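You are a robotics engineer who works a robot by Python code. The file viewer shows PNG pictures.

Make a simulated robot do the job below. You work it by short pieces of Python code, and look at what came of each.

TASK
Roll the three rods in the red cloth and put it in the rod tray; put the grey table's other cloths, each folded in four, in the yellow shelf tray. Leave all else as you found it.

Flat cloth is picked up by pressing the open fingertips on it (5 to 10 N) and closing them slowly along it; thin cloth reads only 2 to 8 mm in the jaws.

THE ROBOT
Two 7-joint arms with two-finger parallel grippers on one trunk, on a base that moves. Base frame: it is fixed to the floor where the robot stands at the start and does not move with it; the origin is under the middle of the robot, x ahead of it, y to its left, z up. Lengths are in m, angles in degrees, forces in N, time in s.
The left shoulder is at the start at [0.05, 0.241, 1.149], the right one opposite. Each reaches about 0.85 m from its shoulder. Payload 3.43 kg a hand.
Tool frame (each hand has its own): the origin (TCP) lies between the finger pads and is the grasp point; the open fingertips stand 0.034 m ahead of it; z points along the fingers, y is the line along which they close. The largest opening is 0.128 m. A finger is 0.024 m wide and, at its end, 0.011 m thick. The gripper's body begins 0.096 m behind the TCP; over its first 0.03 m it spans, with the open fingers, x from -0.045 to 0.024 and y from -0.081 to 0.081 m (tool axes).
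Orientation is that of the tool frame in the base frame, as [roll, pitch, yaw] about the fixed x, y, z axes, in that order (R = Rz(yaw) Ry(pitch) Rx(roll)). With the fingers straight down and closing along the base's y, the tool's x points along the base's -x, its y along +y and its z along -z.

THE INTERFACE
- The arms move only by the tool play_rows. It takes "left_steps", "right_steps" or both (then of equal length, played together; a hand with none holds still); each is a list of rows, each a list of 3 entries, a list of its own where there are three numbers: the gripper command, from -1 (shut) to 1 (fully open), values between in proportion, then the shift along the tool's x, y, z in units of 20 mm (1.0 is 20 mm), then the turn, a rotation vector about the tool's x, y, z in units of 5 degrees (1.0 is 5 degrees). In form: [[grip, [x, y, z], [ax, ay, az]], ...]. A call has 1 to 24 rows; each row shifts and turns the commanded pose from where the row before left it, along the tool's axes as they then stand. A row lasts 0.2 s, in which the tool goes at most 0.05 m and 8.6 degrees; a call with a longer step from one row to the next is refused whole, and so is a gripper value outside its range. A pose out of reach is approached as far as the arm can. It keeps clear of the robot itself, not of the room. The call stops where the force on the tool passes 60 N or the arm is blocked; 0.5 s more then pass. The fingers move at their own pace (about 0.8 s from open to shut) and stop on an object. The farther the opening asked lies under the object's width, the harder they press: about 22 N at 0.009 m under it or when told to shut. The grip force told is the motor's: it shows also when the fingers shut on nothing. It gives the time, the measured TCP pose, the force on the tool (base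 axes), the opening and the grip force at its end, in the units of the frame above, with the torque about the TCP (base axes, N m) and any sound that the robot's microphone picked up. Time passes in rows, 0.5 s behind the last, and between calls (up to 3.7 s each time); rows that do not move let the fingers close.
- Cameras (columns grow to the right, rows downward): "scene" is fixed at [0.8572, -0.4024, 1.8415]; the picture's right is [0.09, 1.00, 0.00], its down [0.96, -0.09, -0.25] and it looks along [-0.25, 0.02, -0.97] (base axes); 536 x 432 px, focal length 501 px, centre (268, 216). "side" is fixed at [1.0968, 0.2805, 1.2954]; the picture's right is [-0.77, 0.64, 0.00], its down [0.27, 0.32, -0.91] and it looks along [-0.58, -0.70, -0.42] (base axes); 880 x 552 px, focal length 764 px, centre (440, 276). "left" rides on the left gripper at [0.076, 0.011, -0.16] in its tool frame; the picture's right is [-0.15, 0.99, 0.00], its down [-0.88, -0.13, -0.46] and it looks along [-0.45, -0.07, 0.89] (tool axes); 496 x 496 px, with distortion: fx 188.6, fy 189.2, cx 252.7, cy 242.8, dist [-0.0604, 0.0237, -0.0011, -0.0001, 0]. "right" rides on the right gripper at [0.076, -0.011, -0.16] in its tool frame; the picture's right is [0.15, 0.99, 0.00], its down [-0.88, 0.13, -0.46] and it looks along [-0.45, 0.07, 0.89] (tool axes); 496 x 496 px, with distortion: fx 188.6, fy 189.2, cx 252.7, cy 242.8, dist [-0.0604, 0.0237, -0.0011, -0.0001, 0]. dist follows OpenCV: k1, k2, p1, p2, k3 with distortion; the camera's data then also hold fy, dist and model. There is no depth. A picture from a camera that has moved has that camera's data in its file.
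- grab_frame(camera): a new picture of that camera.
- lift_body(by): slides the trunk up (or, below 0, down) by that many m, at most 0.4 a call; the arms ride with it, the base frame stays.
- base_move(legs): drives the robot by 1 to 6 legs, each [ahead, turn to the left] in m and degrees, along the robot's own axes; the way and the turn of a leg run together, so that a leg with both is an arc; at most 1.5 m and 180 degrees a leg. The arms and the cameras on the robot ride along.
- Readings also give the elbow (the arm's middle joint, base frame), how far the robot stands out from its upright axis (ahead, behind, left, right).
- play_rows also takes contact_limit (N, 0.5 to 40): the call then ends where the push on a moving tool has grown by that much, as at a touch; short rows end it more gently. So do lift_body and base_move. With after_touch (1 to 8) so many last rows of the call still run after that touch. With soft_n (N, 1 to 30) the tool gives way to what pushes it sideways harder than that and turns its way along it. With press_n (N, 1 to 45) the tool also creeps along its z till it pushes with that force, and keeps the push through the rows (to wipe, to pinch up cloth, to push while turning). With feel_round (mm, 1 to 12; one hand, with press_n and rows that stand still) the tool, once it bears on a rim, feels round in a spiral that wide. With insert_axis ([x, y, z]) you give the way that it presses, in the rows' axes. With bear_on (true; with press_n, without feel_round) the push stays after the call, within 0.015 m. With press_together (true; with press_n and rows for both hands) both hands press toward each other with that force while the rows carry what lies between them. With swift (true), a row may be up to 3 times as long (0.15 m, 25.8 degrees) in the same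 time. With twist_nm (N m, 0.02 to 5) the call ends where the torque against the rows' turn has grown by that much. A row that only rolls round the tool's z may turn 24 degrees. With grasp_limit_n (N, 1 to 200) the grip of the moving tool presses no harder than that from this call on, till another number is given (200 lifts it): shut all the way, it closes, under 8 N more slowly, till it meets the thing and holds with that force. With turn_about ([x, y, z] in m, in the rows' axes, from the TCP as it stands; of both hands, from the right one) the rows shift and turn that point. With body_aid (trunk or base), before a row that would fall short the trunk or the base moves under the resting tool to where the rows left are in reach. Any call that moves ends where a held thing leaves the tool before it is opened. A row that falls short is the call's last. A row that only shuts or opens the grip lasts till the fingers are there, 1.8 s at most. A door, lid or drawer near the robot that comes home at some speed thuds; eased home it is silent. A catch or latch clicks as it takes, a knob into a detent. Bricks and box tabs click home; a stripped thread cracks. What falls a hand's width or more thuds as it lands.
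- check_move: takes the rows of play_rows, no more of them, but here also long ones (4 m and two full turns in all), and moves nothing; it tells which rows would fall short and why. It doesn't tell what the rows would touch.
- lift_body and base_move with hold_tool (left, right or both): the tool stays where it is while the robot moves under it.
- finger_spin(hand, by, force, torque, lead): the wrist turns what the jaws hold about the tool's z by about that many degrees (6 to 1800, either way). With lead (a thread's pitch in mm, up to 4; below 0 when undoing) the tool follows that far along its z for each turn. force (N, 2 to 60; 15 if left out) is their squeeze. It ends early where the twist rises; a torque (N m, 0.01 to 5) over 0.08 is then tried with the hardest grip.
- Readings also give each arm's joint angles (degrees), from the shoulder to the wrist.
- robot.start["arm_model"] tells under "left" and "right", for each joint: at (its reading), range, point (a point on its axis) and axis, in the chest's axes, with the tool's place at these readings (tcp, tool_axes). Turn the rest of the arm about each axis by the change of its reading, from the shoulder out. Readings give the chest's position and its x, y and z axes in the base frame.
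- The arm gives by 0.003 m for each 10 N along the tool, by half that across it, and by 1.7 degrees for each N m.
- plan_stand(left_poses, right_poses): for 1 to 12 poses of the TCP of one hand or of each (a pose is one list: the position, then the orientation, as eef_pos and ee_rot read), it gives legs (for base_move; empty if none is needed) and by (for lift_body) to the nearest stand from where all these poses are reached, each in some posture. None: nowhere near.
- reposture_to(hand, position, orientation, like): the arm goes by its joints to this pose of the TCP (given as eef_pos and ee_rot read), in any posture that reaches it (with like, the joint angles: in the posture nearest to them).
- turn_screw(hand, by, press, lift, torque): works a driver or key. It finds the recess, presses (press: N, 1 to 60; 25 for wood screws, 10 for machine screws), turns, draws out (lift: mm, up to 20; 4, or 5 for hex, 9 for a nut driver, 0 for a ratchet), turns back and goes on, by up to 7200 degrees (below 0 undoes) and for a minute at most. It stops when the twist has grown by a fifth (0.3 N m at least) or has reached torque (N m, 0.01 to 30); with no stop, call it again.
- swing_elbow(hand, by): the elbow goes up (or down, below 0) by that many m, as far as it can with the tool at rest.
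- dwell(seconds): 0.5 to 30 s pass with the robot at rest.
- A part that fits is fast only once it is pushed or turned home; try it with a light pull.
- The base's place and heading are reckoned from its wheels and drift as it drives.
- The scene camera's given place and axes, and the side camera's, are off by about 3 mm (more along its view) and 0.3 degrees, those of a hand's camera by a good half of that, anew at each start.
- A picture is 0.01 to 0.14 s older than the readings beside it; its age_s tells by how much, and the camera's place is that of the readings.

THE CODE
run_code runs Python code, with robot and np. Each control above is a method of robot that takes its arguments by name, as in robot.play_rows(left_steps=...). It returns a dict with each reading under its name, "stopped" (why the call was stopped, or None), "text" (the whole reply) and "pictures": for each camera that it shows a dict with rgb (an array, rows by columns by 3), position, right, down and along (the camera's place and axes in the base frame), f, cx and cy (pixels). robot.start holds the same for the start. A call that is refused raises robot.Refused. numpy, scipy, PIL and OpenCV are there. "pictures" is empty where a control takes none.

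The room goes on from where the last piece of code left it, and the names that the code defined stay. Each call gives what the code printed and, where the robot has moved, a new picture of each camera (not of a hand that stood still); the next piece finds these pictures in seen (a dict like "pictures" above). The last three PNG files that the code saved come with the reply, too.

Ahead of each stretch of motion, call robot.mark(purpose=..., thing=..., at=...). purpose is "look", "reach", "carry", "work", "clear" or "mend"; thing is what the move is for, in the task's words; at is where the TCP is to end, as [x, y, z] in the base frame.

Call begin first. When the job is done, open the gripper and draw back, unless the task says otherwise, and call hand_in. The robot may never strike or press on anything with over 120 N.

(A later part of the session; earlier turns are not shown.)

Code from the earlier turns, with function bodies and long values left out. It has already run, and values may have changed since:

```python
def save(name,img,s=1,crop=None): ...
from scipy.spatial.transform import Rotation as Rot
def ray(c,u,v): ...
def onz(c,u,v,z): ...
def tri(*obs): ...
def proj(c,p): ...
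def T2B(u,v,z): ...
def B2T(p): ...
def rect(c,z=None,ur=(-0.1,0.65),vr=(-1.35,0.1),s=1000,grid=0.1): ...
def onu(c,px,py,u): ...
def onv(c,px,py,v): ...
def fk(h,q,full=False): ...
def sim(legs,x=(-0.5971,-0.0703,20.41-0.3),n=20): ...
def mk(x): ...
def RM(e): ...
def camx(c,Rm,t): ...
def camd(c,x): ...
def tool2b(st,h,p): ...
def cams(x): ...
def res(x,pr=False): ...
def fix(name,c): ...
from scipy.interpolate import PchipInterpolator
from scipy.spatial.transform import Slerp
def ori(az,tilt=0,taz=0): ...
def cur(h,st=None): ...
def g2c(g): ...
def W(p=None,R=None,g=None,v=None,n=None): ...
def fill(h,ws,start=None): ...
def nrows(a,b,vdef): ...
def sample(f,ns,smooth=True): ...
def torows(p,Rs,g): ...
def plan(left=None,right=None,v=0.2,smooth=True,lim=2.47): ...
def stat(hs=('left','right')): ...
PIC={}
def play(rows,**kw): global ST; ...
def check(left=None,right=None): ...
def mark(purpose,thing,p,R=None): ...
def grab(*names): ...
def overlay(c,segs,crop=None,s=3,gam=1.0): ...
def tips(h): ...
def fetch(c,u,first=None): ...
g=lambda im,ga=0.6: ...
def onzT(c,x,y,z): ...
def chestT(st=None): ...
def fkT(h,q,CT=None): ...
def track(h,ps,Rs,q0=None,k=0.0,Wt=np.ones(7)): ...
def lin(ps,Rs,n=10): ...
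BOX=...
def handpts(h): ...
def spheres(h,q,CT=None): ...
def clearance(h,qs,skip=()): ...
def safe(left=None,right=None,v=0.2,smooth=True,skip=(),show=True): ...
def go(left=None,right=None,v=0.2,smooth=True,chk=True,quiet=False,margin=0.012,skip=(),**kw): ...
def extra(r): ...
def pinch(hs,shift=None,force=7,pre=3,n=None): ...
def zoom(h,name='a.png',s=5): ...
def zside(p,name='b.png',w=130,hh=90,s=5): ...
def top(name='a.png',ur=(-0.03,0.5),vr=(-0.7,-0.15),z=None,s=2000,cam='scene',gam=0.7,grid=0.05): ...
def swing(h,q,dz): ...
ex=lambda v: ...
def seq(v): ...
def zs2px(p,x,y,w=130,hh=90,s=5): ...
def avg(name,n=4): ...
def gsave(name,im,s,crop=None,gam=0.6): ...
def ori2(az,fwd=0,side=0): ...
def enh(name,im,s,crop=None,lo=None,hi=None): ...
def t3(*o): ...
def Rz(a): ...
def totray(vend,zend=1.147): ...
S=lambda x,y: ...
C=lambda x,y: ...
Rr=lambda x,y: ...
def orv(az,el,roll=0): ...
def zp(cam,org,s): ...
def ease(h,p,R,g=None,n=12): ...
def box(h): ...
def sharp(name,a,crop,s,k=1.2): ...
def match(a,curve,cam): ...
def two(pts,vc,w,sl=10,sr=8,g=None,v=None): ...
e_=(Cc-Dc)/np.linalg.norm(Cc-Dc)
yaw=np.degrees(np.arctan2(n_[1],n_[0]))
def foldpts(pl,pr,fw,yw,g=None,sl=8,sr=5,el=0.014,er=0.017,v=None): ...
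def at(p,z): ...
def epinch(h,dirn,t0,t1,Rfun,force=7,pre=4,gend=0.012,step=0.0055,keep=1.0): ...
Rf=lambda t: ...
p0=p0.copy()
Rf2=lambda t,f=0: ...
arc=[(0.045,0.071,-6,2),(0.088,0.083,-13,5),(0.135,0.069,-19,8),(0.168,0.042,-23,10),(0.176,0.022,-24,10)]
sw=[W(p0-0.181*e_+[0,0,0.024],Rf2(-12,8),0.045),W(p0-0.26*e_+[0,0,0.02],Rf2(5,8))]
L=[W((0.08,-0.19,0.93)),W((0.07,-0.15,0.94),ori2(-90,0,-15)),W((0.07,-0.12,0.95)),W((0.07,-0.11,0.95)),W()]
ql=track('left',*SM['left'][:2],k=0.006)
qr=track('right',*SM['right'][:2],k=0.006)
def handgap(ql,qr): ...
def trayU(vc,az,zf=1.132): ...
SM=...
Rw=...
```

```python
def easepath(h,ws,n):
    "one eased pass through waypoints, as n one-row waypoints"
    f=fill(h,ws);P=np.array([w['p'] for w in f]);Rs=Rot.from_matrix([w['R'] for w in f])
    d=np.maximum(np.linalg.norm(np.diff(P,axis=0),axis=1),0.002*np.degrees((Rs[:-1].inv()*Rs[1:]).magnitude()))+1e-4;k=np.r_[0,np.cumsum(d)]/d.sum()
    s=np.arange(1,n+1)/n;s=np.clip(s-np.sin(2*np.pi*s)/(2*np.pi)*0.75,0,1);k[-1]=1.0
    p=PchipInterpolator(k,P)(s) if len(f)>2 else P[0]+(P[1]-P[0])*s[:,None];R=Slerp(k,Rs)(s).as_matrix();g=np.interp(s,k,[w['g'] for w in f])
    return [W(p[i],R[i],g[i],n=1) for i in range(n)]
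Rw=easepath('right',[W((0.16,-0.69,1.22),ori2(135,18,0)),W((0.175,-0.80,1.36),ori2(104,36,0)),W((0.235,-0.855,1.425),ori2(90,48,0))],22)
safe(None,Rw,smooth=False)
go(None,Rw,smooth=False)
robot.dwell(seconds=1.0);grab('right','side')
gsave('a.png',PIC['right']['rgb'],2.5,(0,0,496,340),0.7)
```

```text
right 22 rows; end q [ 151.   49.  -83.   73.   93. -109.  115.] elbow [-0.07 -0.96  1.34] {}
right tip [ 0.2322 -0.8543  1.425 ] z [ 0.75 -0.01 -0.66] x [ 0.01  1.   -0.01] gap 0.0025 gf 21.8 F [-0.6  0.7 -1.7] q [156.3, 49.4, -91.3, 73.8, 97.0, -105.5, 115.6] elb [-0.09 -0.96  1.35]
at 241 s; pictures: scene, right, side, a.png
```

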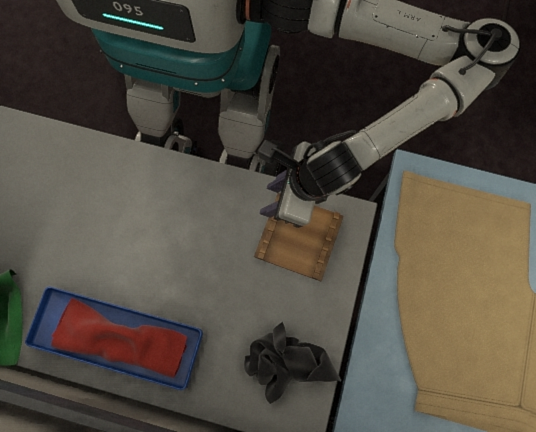

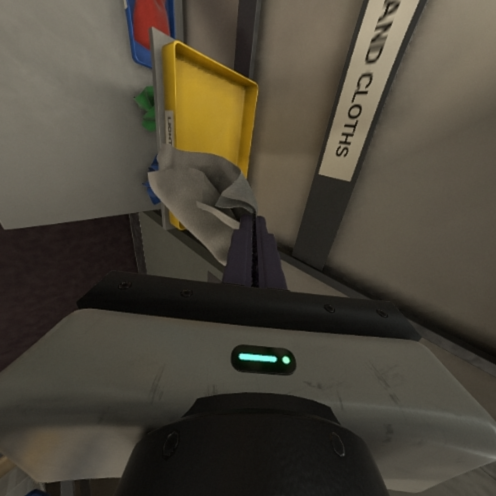

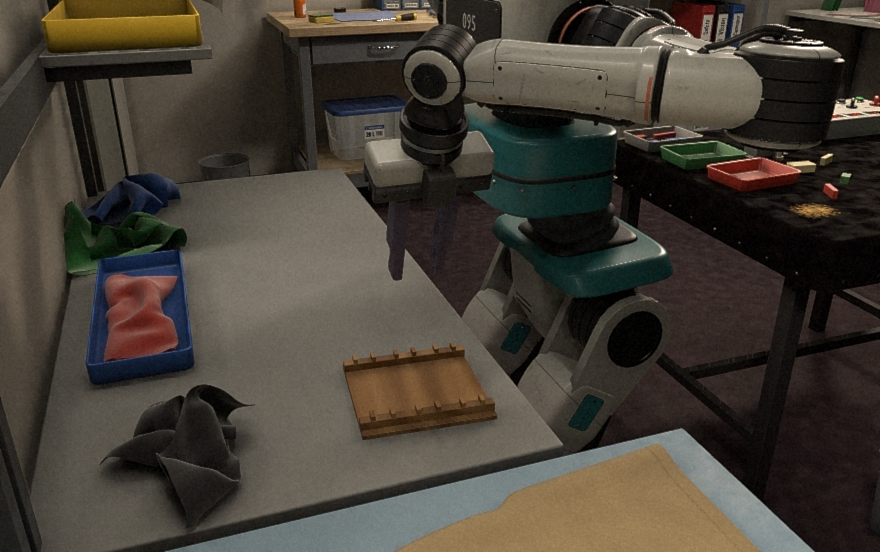

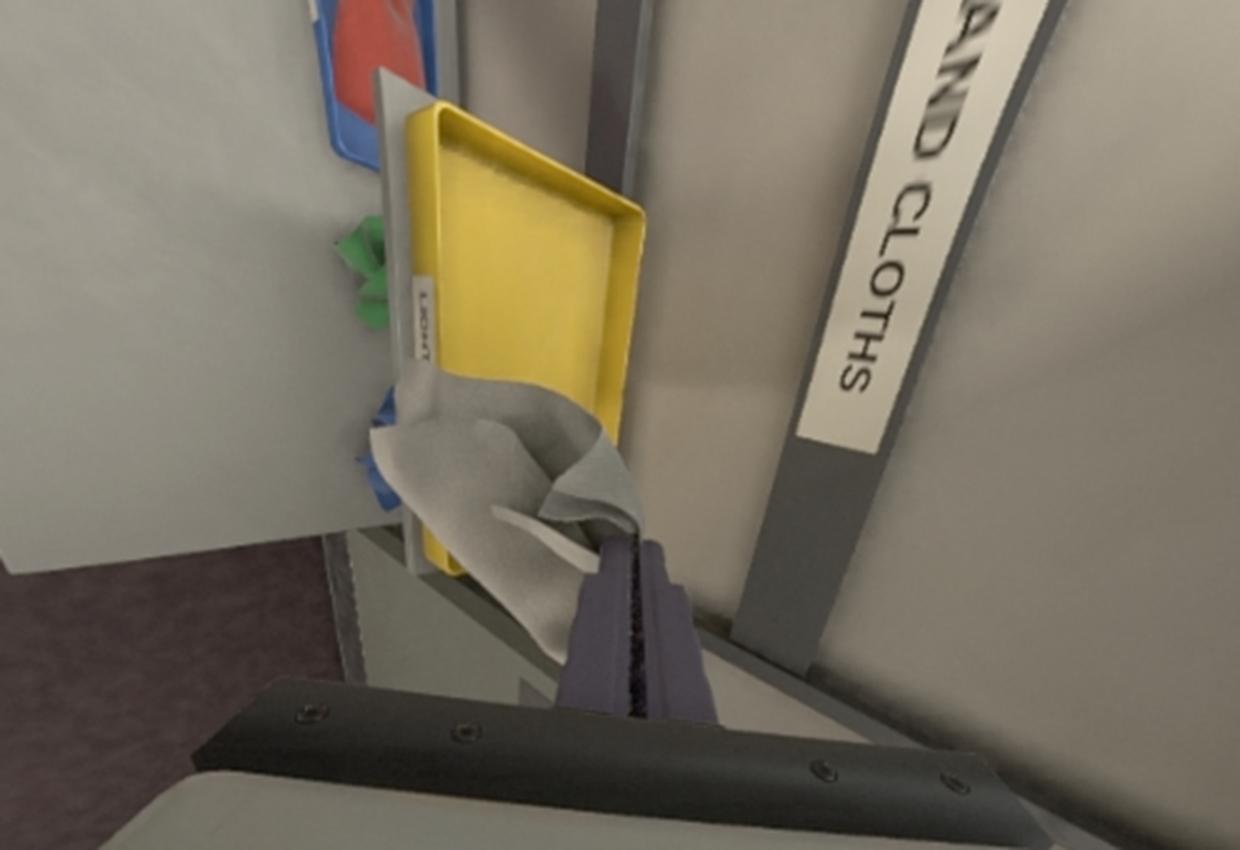

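```python
a=avg('right',5)
for nm,(x,y) in dict(FL=(440,103),BL=(644,208),FR=(455,574),FRbase=(440,570),shelfL=(378,68),shelfR=(410,572),floorFL=(447,148),floorBL=(612,215)).items():
    z=1.127 if nm.startswith('shelf') or 'base' in nm else 1.131 if 'floor' in nm else 1.178
    print(nm,B2T(onz(PIC['right'],x/2.5,y/2.5,z)).round(4))
sharp('a.png',a,(140,130,270,280),7,0.6)
im=rect(PIC['right'],z=1.178,ur=(0.2,0.55),vr=(-1.08,-0.6),s=2000,grid=0.05);save('b.png',np.clip((im/255.)**0.7*255,0,255))
im=np.rot90(a[95:165,155:185],1);gsave('c.png',im,12,None,0.8)
```

```text
FL [ 0.2848 -0.6506  1.178 ]
BL [ 0.4832 -0.6469  1.178 ]
FR [ 0.2897 -0.9736  1.178 ]
FRbase [ 0.3019 -0.9925  1.127 ]
shelfL [ 0.2718 -0.6334  1.127 ]
shelfR [ 0.2706 -0.9876  1.127 ]
floorFL [ 0.3151 -0.6563  1.131 ]
floorBL [ 0.4896 -0.6485  1.131 ]
code105:6: RuntimeWarning: invalid value encountered in power
  im=rect(PIC['right'],z=1.178,ur=(0.2,0.55),vr=(-1.08,-0.6),s=2000,grid=0.05);save('b.png',np.clip((im/255.)**0.7*255,0,255))
code1:12: RuntimeWarning: invalid value encountered in cast
  im=Image.fromarray(np.ascontiguousarray(img).astype(np.uint8))
at 242 s; pictures: a.png, b.png, c.png
```

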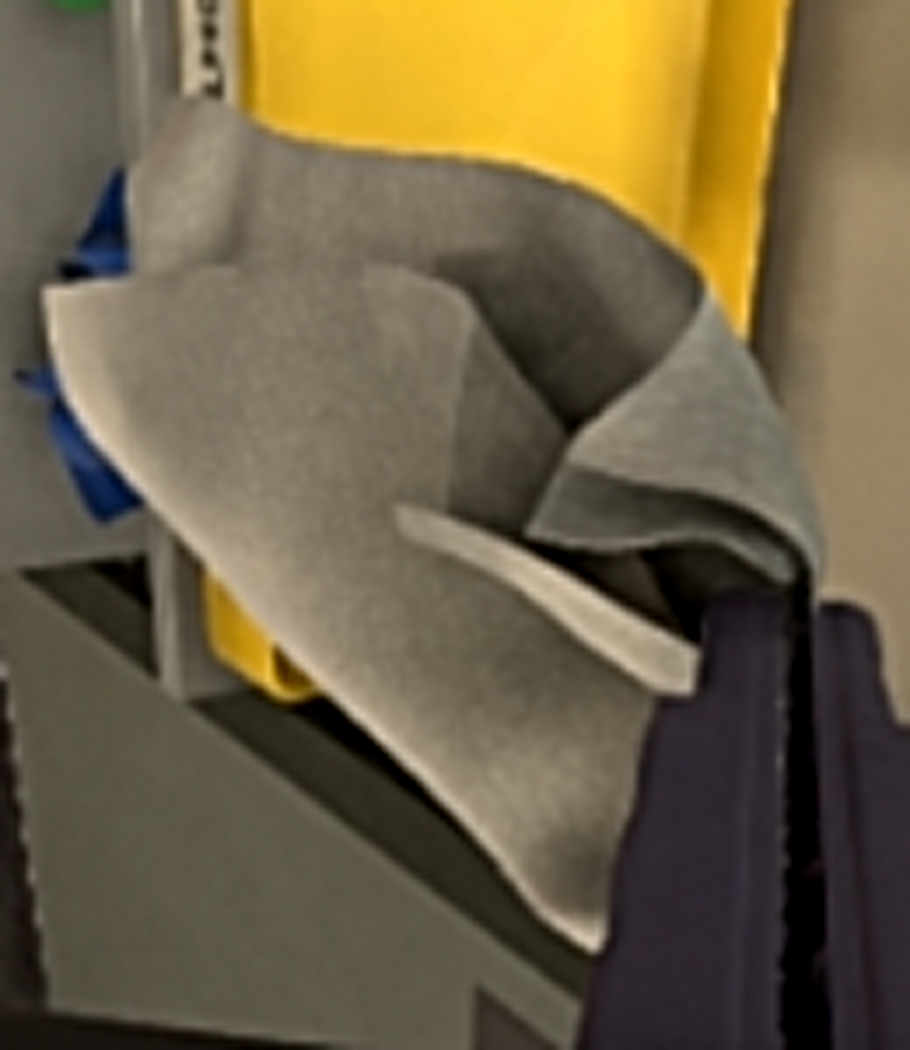

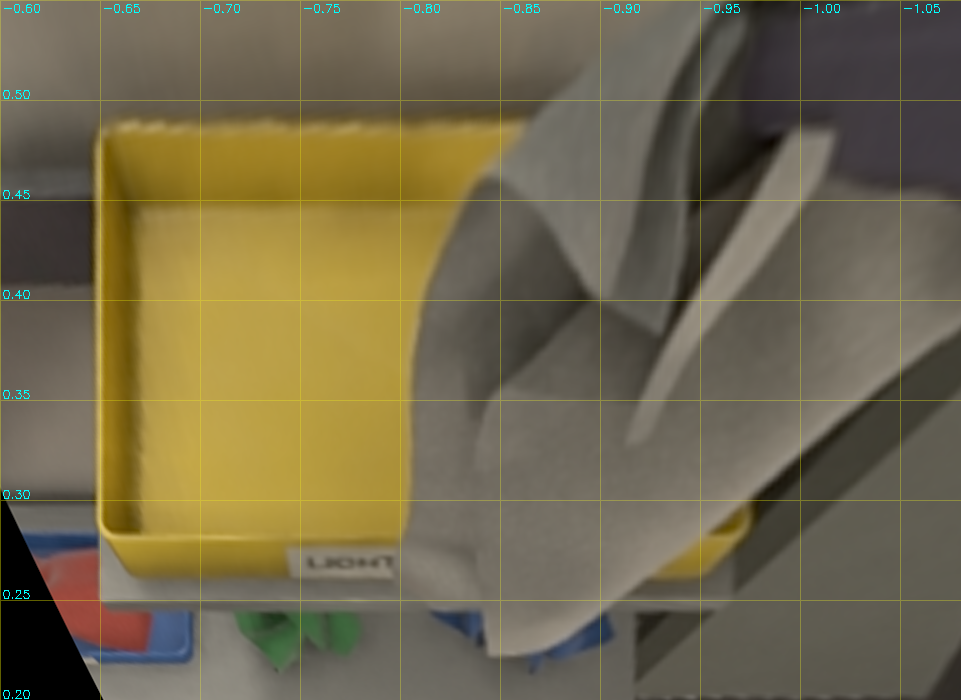

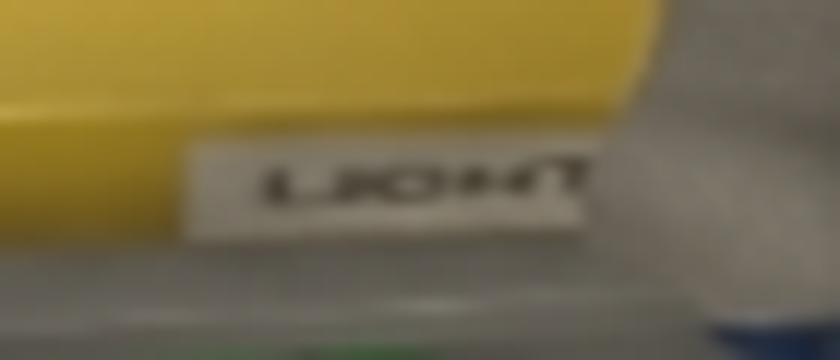

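```python
BOX['yright']=((0.281,-0.977,1.125),(0.49,-0.969,1.178));BOX['yback']=((0.483,-0.977,1.125),(0.49,-0.645,1.178));BOX['yfront']=((0.281,-0.977,1.125),(0.287,-0.645,1.178))
BOX['rail2']=((0.495,-1.1,1.33),(0.55,0.1,1.48))
vc=-0.885
Rw=easepath('right',[W((0.29,vc+0.005,1.422),ori2(90,50,0)),W((0.315,vc,1.385),ori2(90,50,0)),W((0.335,vc,1.35),ori2(90,48,0)),W((0.378,vc,1.315),ori2(90,45,0)),W((0.425,vc,1.262),ori2(90,40,0))],20)
safe(None,Rw,smooth=False)
go(None,Rw,smooth=False)
a=avg('right',4);gsave('a.png',a,5,(110,90,330,300),0.7);gsave('b.png',avg('side',3),4,(20,0,280,100),0.7)
```

```text
right 20 rows; end q [126.  44. -88.  58.  87. -88. 104.] elbow [ 0.02 -0.94  1.29] {}
right tip [ 0.4248 -0.8847  1.2611] z [ 0.64  0.01 -0.76] x [-0.    1.    0.01] gap 0.0025 gf 22.2 F [-0.   0.1  0.4] q [130.6, 44.2, -97.9, 57.5, 94.3, -83.9, 103.7] elb [ 0.01 -0.94  1.3 ]
at 247 s; pictures: scene, right, side, a.png, b.png
```

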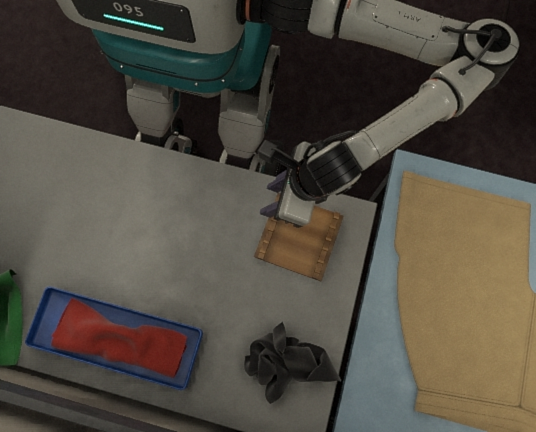

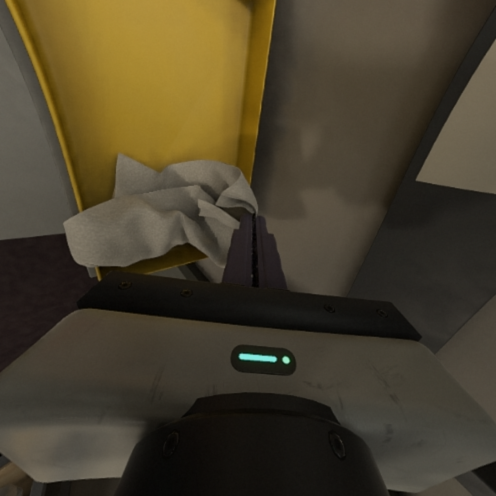

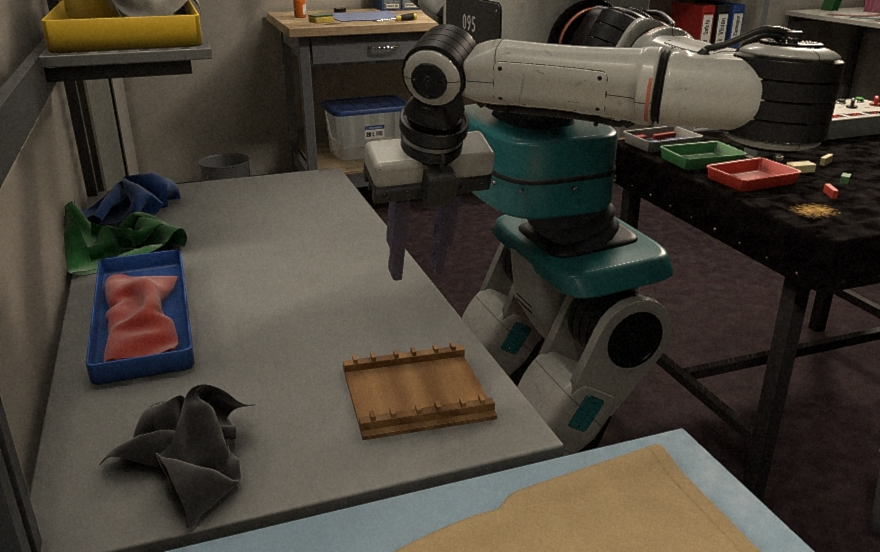

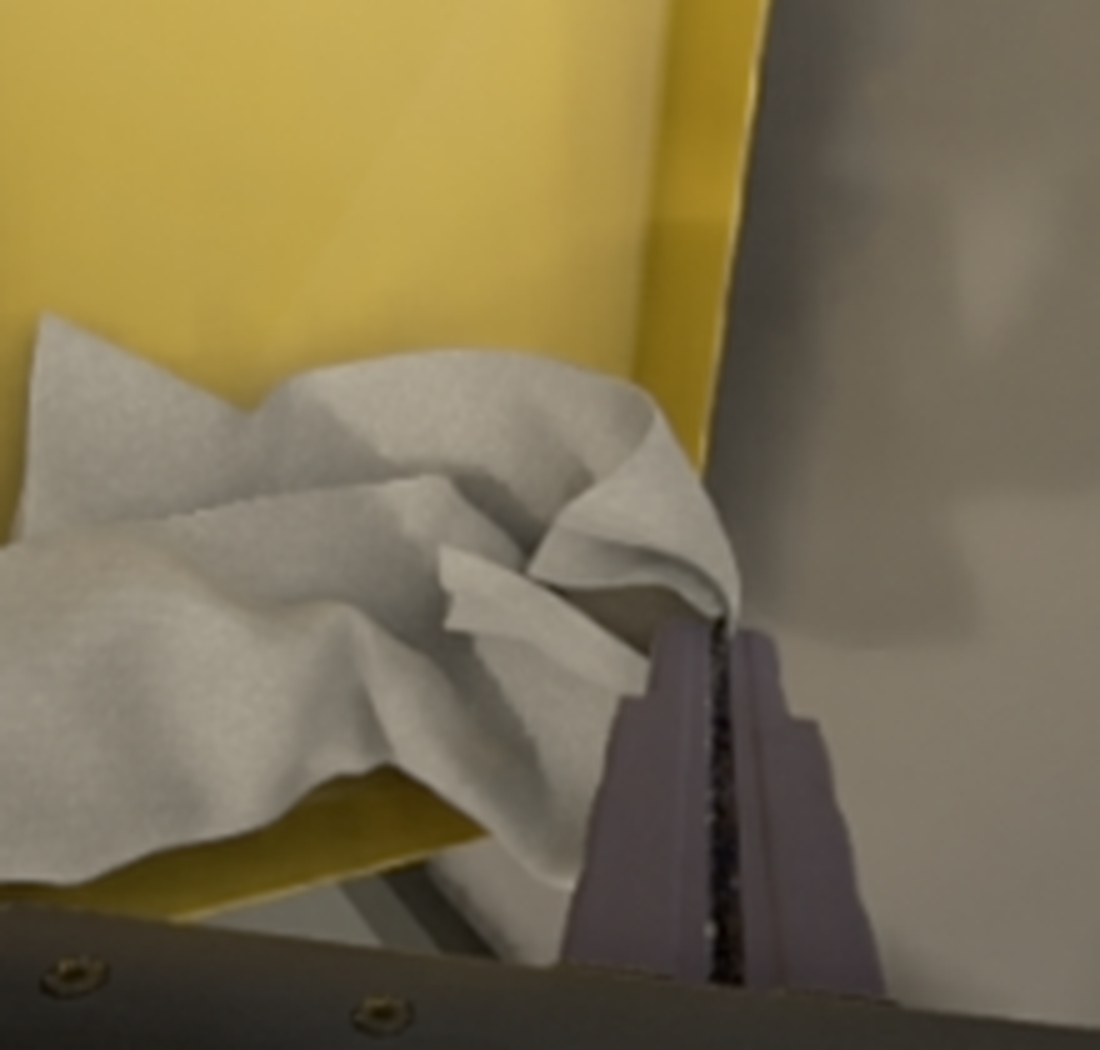

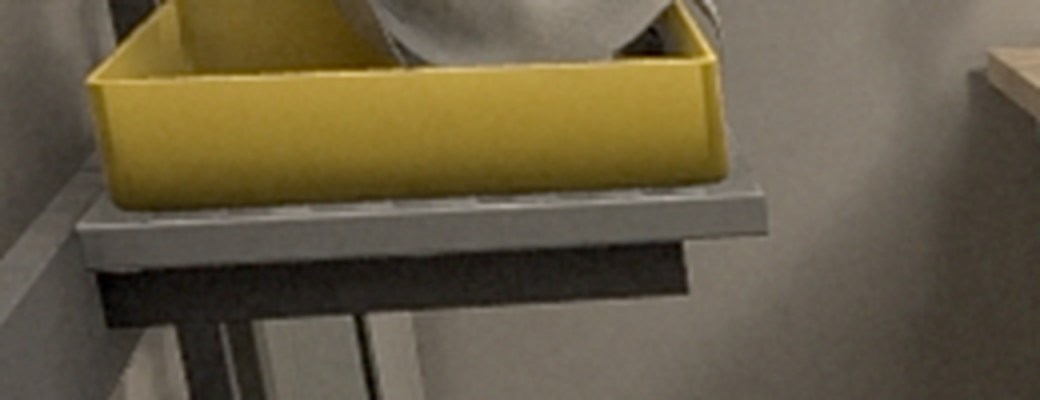

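```python
Sd=zp('side',(220,50),4.5);Sc=zp('scene',(10,120),7)
print('upper layer corner',t3(Sd(497,800),Sc(668,440)));print('lower layer corner',t3(Sd(400,850),Sc(520,525)));print('spine end',t3(Sd(200,850),Sc(510,755)),'lobe',t3(Sd(295,840),Sc(578,655)),t3(Sd(260,852),Sc(582,715)))
print('spine top',t3(Sd(145,22),Sc(-10,360)))
Sd=zp('side',(20,0),4)
print(B2T(onz(PIC['right'],110+42/5,90+312/5,1.135)),B2T(onz(PIC['right'],64,222,1.15)),B2T(onz(PIC['right'],75,262,1.16)))
```

```text
upper layer corner (array([ 0.1254, -0.5613,  0.851 ]), np.float64(0.0005))
lower layer corner (array([ 0.1545, -0.6095,  0.8172]), np.float64(0.0004))
spine end (array([ 0.2277, -0.5776,  0.8397]), np.float64(0.0015)) lobe (array([ 0.1951, -0.5675,  0.8431]), np.float64(0.0021)) (array([ 0.2101, -0.5601,  0.843 ]), np.float64(0.0004))
spine top (array([ 0.2123, -0.5988,  1.12  ]), np.float64(0.0047))
[ 0.3266 -0.8341  1.135 ] [ 0.2676 -0.9033  1.15  ] [ 0.267  -0.9461  1.16  ]
at 247 s; pictures: none, as the robot has not moved
```

```python
Rw=easepath('right',[W((0.37,-0.88,1.345),ori2(90,46,0)),W((0.28,-0.86,1.435),ori2(92,48,0)),W((0.18,-0.78,1.39),ori2(125,34,0)),W((0.15,-0.64,1.24),ori2(200,12,0)),W((0.15,-0.535,1.085),ori2(270,0,6))],34)
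L=[W(n=1)]*18+easepath('left',[W((0.11,-0.27,1.02),orv(-90,-58)),W((0.155,-0.39,1.165),orv(-90,-42),0.05)],16)
safe(L,Rw,smooth=False);rows,SM=plan(L,Rw,smooth=False);print(len(rows['left']))
print(handgap(track('left',*SM['left'][:2],k=0.006),track('right',*SM['right'][:2],k=0.006)).min())
mark('mend','white cloth',Rw[-1]['p'],Rw[-1]['R'])
go(L,Rw,smooth=False)
robot.dwell(seconds=1.0);grab('left','right','side','scene')
gsave('a.png',PIC['left']['rgb'],5,(150,100,350,290),0.7);gsave('b.png',PIC['side']['rgb'],4,(220,0,420,280),0.7);gsave('c.png',PIC['right']['rgb'],6,(180,110,330,260),0.7)
```

```text
left 46 rows; end q [113.  61. -81. 106. -40.  76. -37.] elbow [-0.03  0.01  1.22] {}
right 46 rows; end q [ 109.   24.  -75.  100.  113. -103.   -7.] elbow [ 0.1  -0.84  1.25] {}
46
0.191
left tip [ 0.1541 -0.3902  1.1657] z [ 0.   -0.74 -0.67] x [-0.01 -0.67  0.74] gap 0.0498 gf 0.1 F [-1.5 -0.   1.9] q [128.2, 60.7, -100.4, 106.5, -32.9, 71.0, -44.1] elb [-0.05  0.01  1.25]
right tip [ 0.1503 -0.5337  1.0855] z [-0.    0.1  -0.99] x [-0.01 -0.99 -0.1 ] gap 0.0025 gf 22.0 F [-1.1 -0.8 -0.1] q [119.2, 24.8, -87.2, 99.6, 120.2, -93.9, -10.8] elb [ 0.08 -0.85  1.29]
at 258 s; pictures: scene, right, left, side, a.png, b.png, c.png
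```

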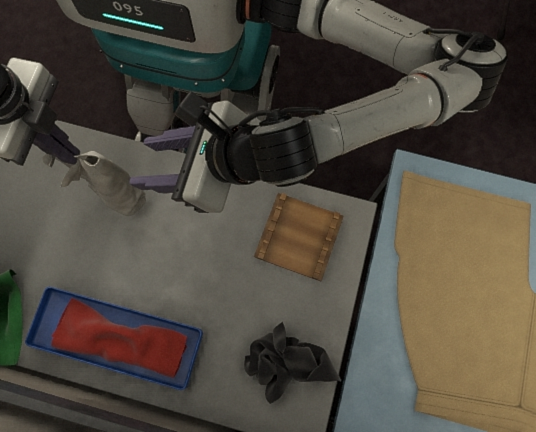

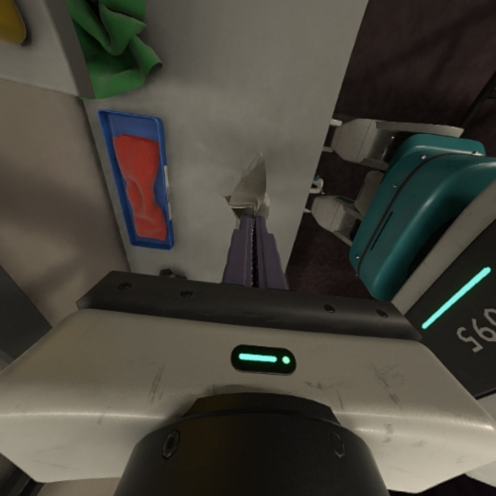

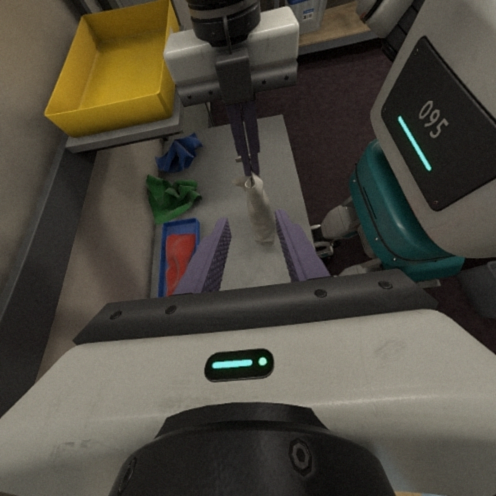

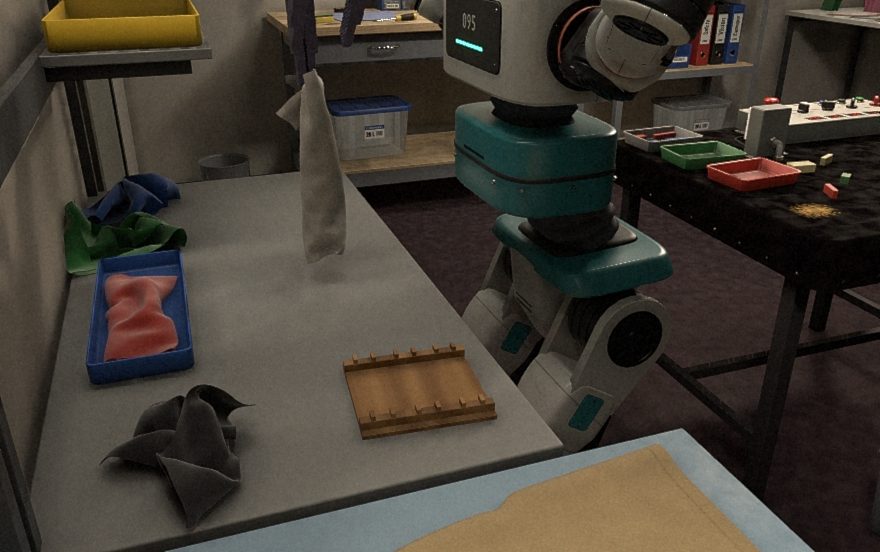

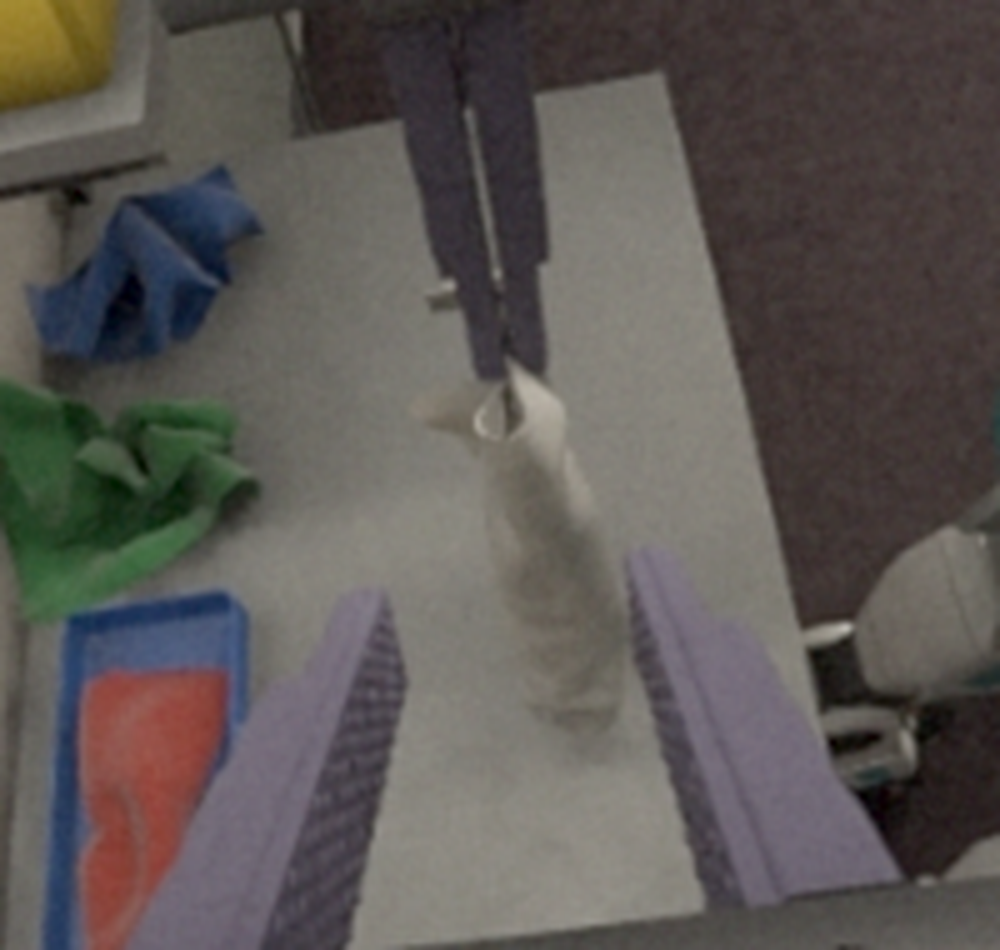

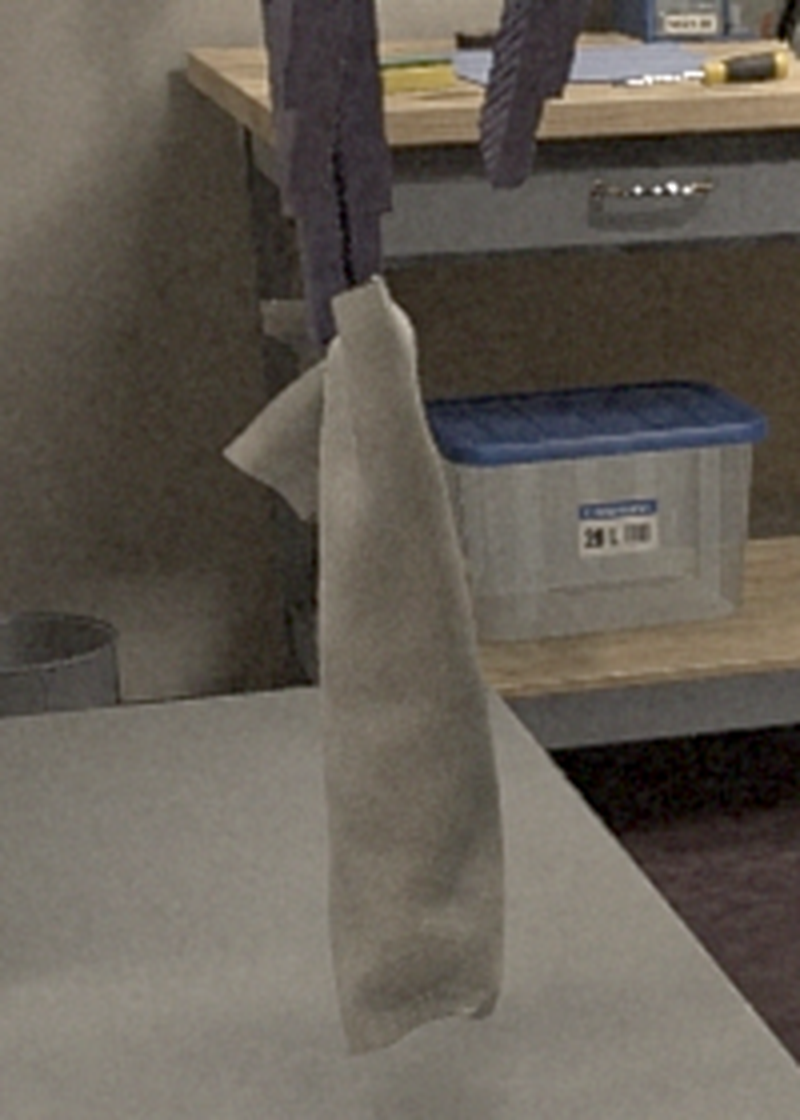

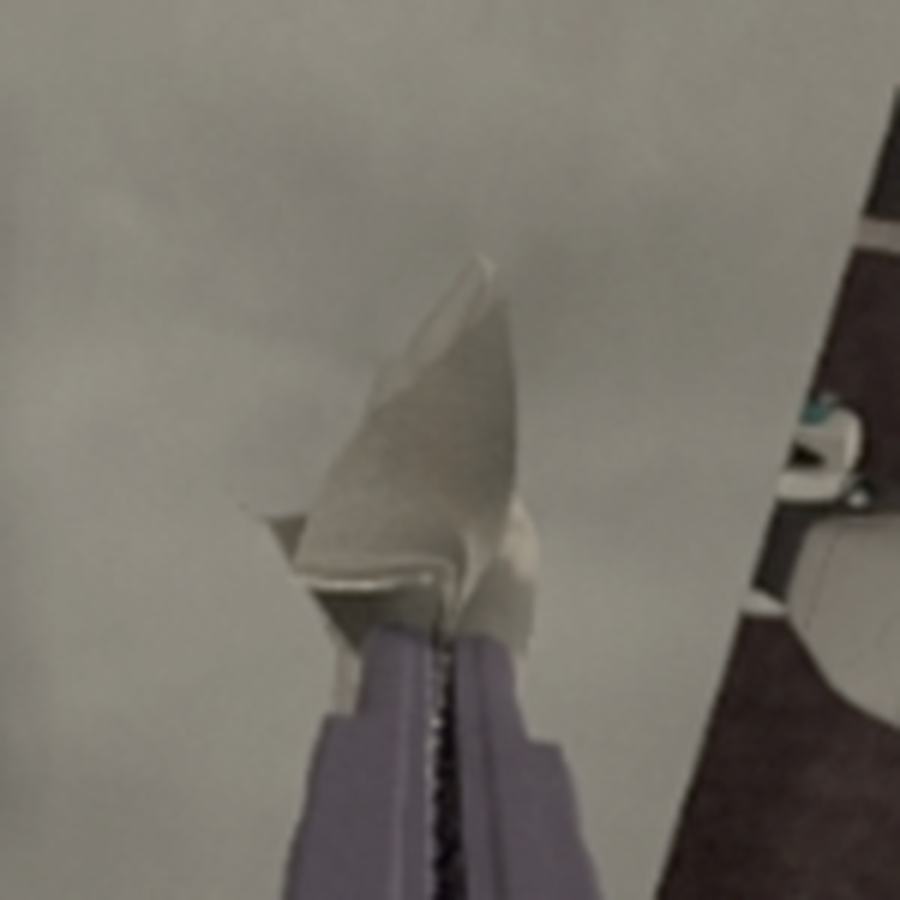

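```python
grab('left','right','side','scene');avg('left',4);avg('scene',6);avg('side',4)
sharp('a.png',PIC['left']['rgb'],(228,152,280,215),16,0.8);sharp('b.png',PIC['scene']['rgb'],(55,135,150,220),11,0.8);sharp('c.png',PIC['side']['rgb'],(270,50,345,140),11,0.8)
```

```text
at 258 s; pictures: a.png, b.png, c.png
```

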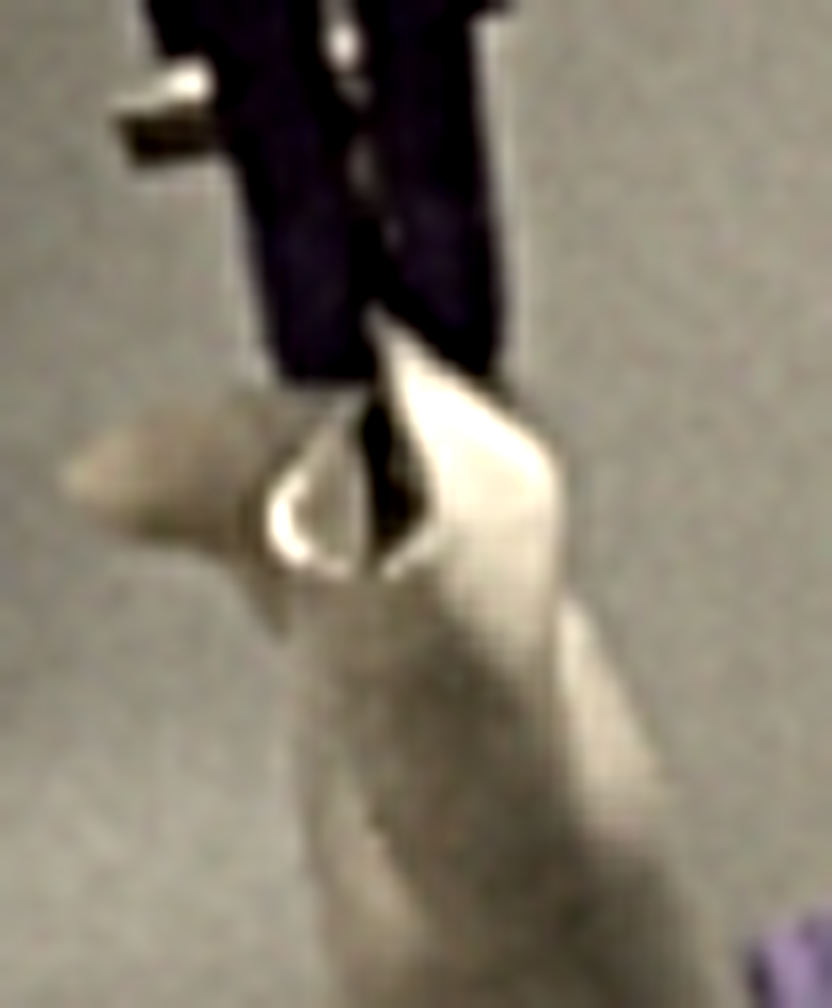

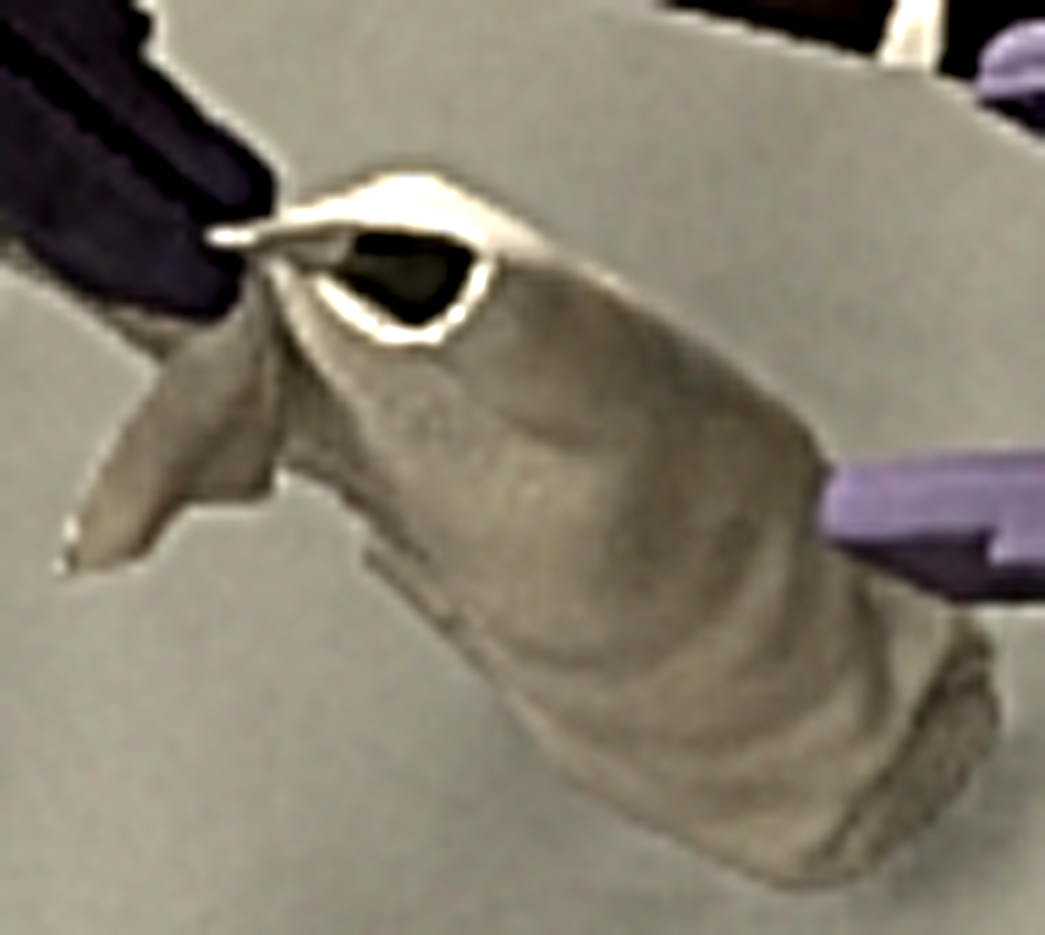

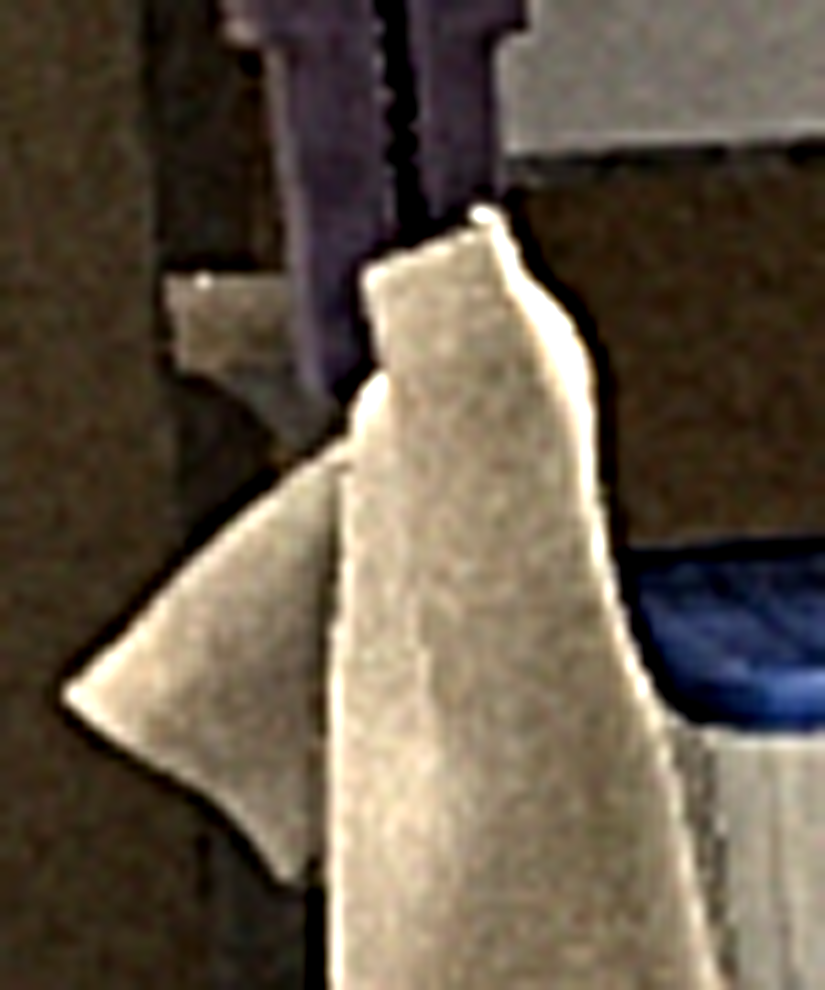

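```python
Lf=zp('left',(228,152),16);Sc=zp('scene',(55,135),11);Sd=zp('side',(270,50),11)
T,e=t3(Lf(350,578),Sc(462,315),Sd(430,250));print(T,e,t3(Lf(350,578),Sd(430,250)),t3(Sc(462,315),Sd(430,250)))
print('near side',t3(Lf(437,520),Sc(485,245),Sd(485,210)),'far side',t3(Lf(275,515),Sc(385,335),Sd(367,275)))
print('lower corner',t3(Sc(65,572),Sd(65,695)))
```

```text
[ 0.1562 -0.478   1.1095] 0.0015 (array([ 0.1557, -0.4779,  1.1098]), np.float64(0.001)) (array([ 0.1571, -0.4776,  1.11  ]), np.float64(0.0004))
near side (array([ 0.1477, -0.4775,  1.1145]), np.float64(0.0022)) far side (array([ 0.1621, -0.4894,  1.1054]), np.float64(0.0006))
lower corner (array([ 0.1957, -0.5516,  1.0426]), np.float64(0.0009))
at 258 s; pictures: none, as the robot has not moved
```

```python
RL=orv(-90,-45);tgt=np.array([0.1525,-0.477,1.110])+0.029*RL[:,2]
mark('mend','white cloth',tgt,RL)
go([W(tgt-0.05*RL[:,2],RL,0.05,v=0.15),W(tgt,None,0.045,v=0.08),W(tgt+0.0015*RL[:,2],None,0.02,n=2),W(None,None,0.0,n=1)],smooth=False)
grab('left','side','scene');gsave('a.png',PIC['left']['rgb'],7,(190,150,320,280),0.7);gsave('b.png',PIC['side']['rgb'],7,(260,30,380,160),0.7)
```

```text
left tip [ 0.1522 -0.4984  1.0882] z [ 0.   -0.71 -0.71] x [ 0.01 -0.71  0.71] gap 0.0036 gf 7.6 F [-0.5  0.9  0.4] q [124.0, 45.8, -105.7, 114.4, -41.4, 49.7, -34.1] elb [ 0.01 -0.04  1.27]
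at 265 s; pictures: scene, left, side, a.png, b.png
```

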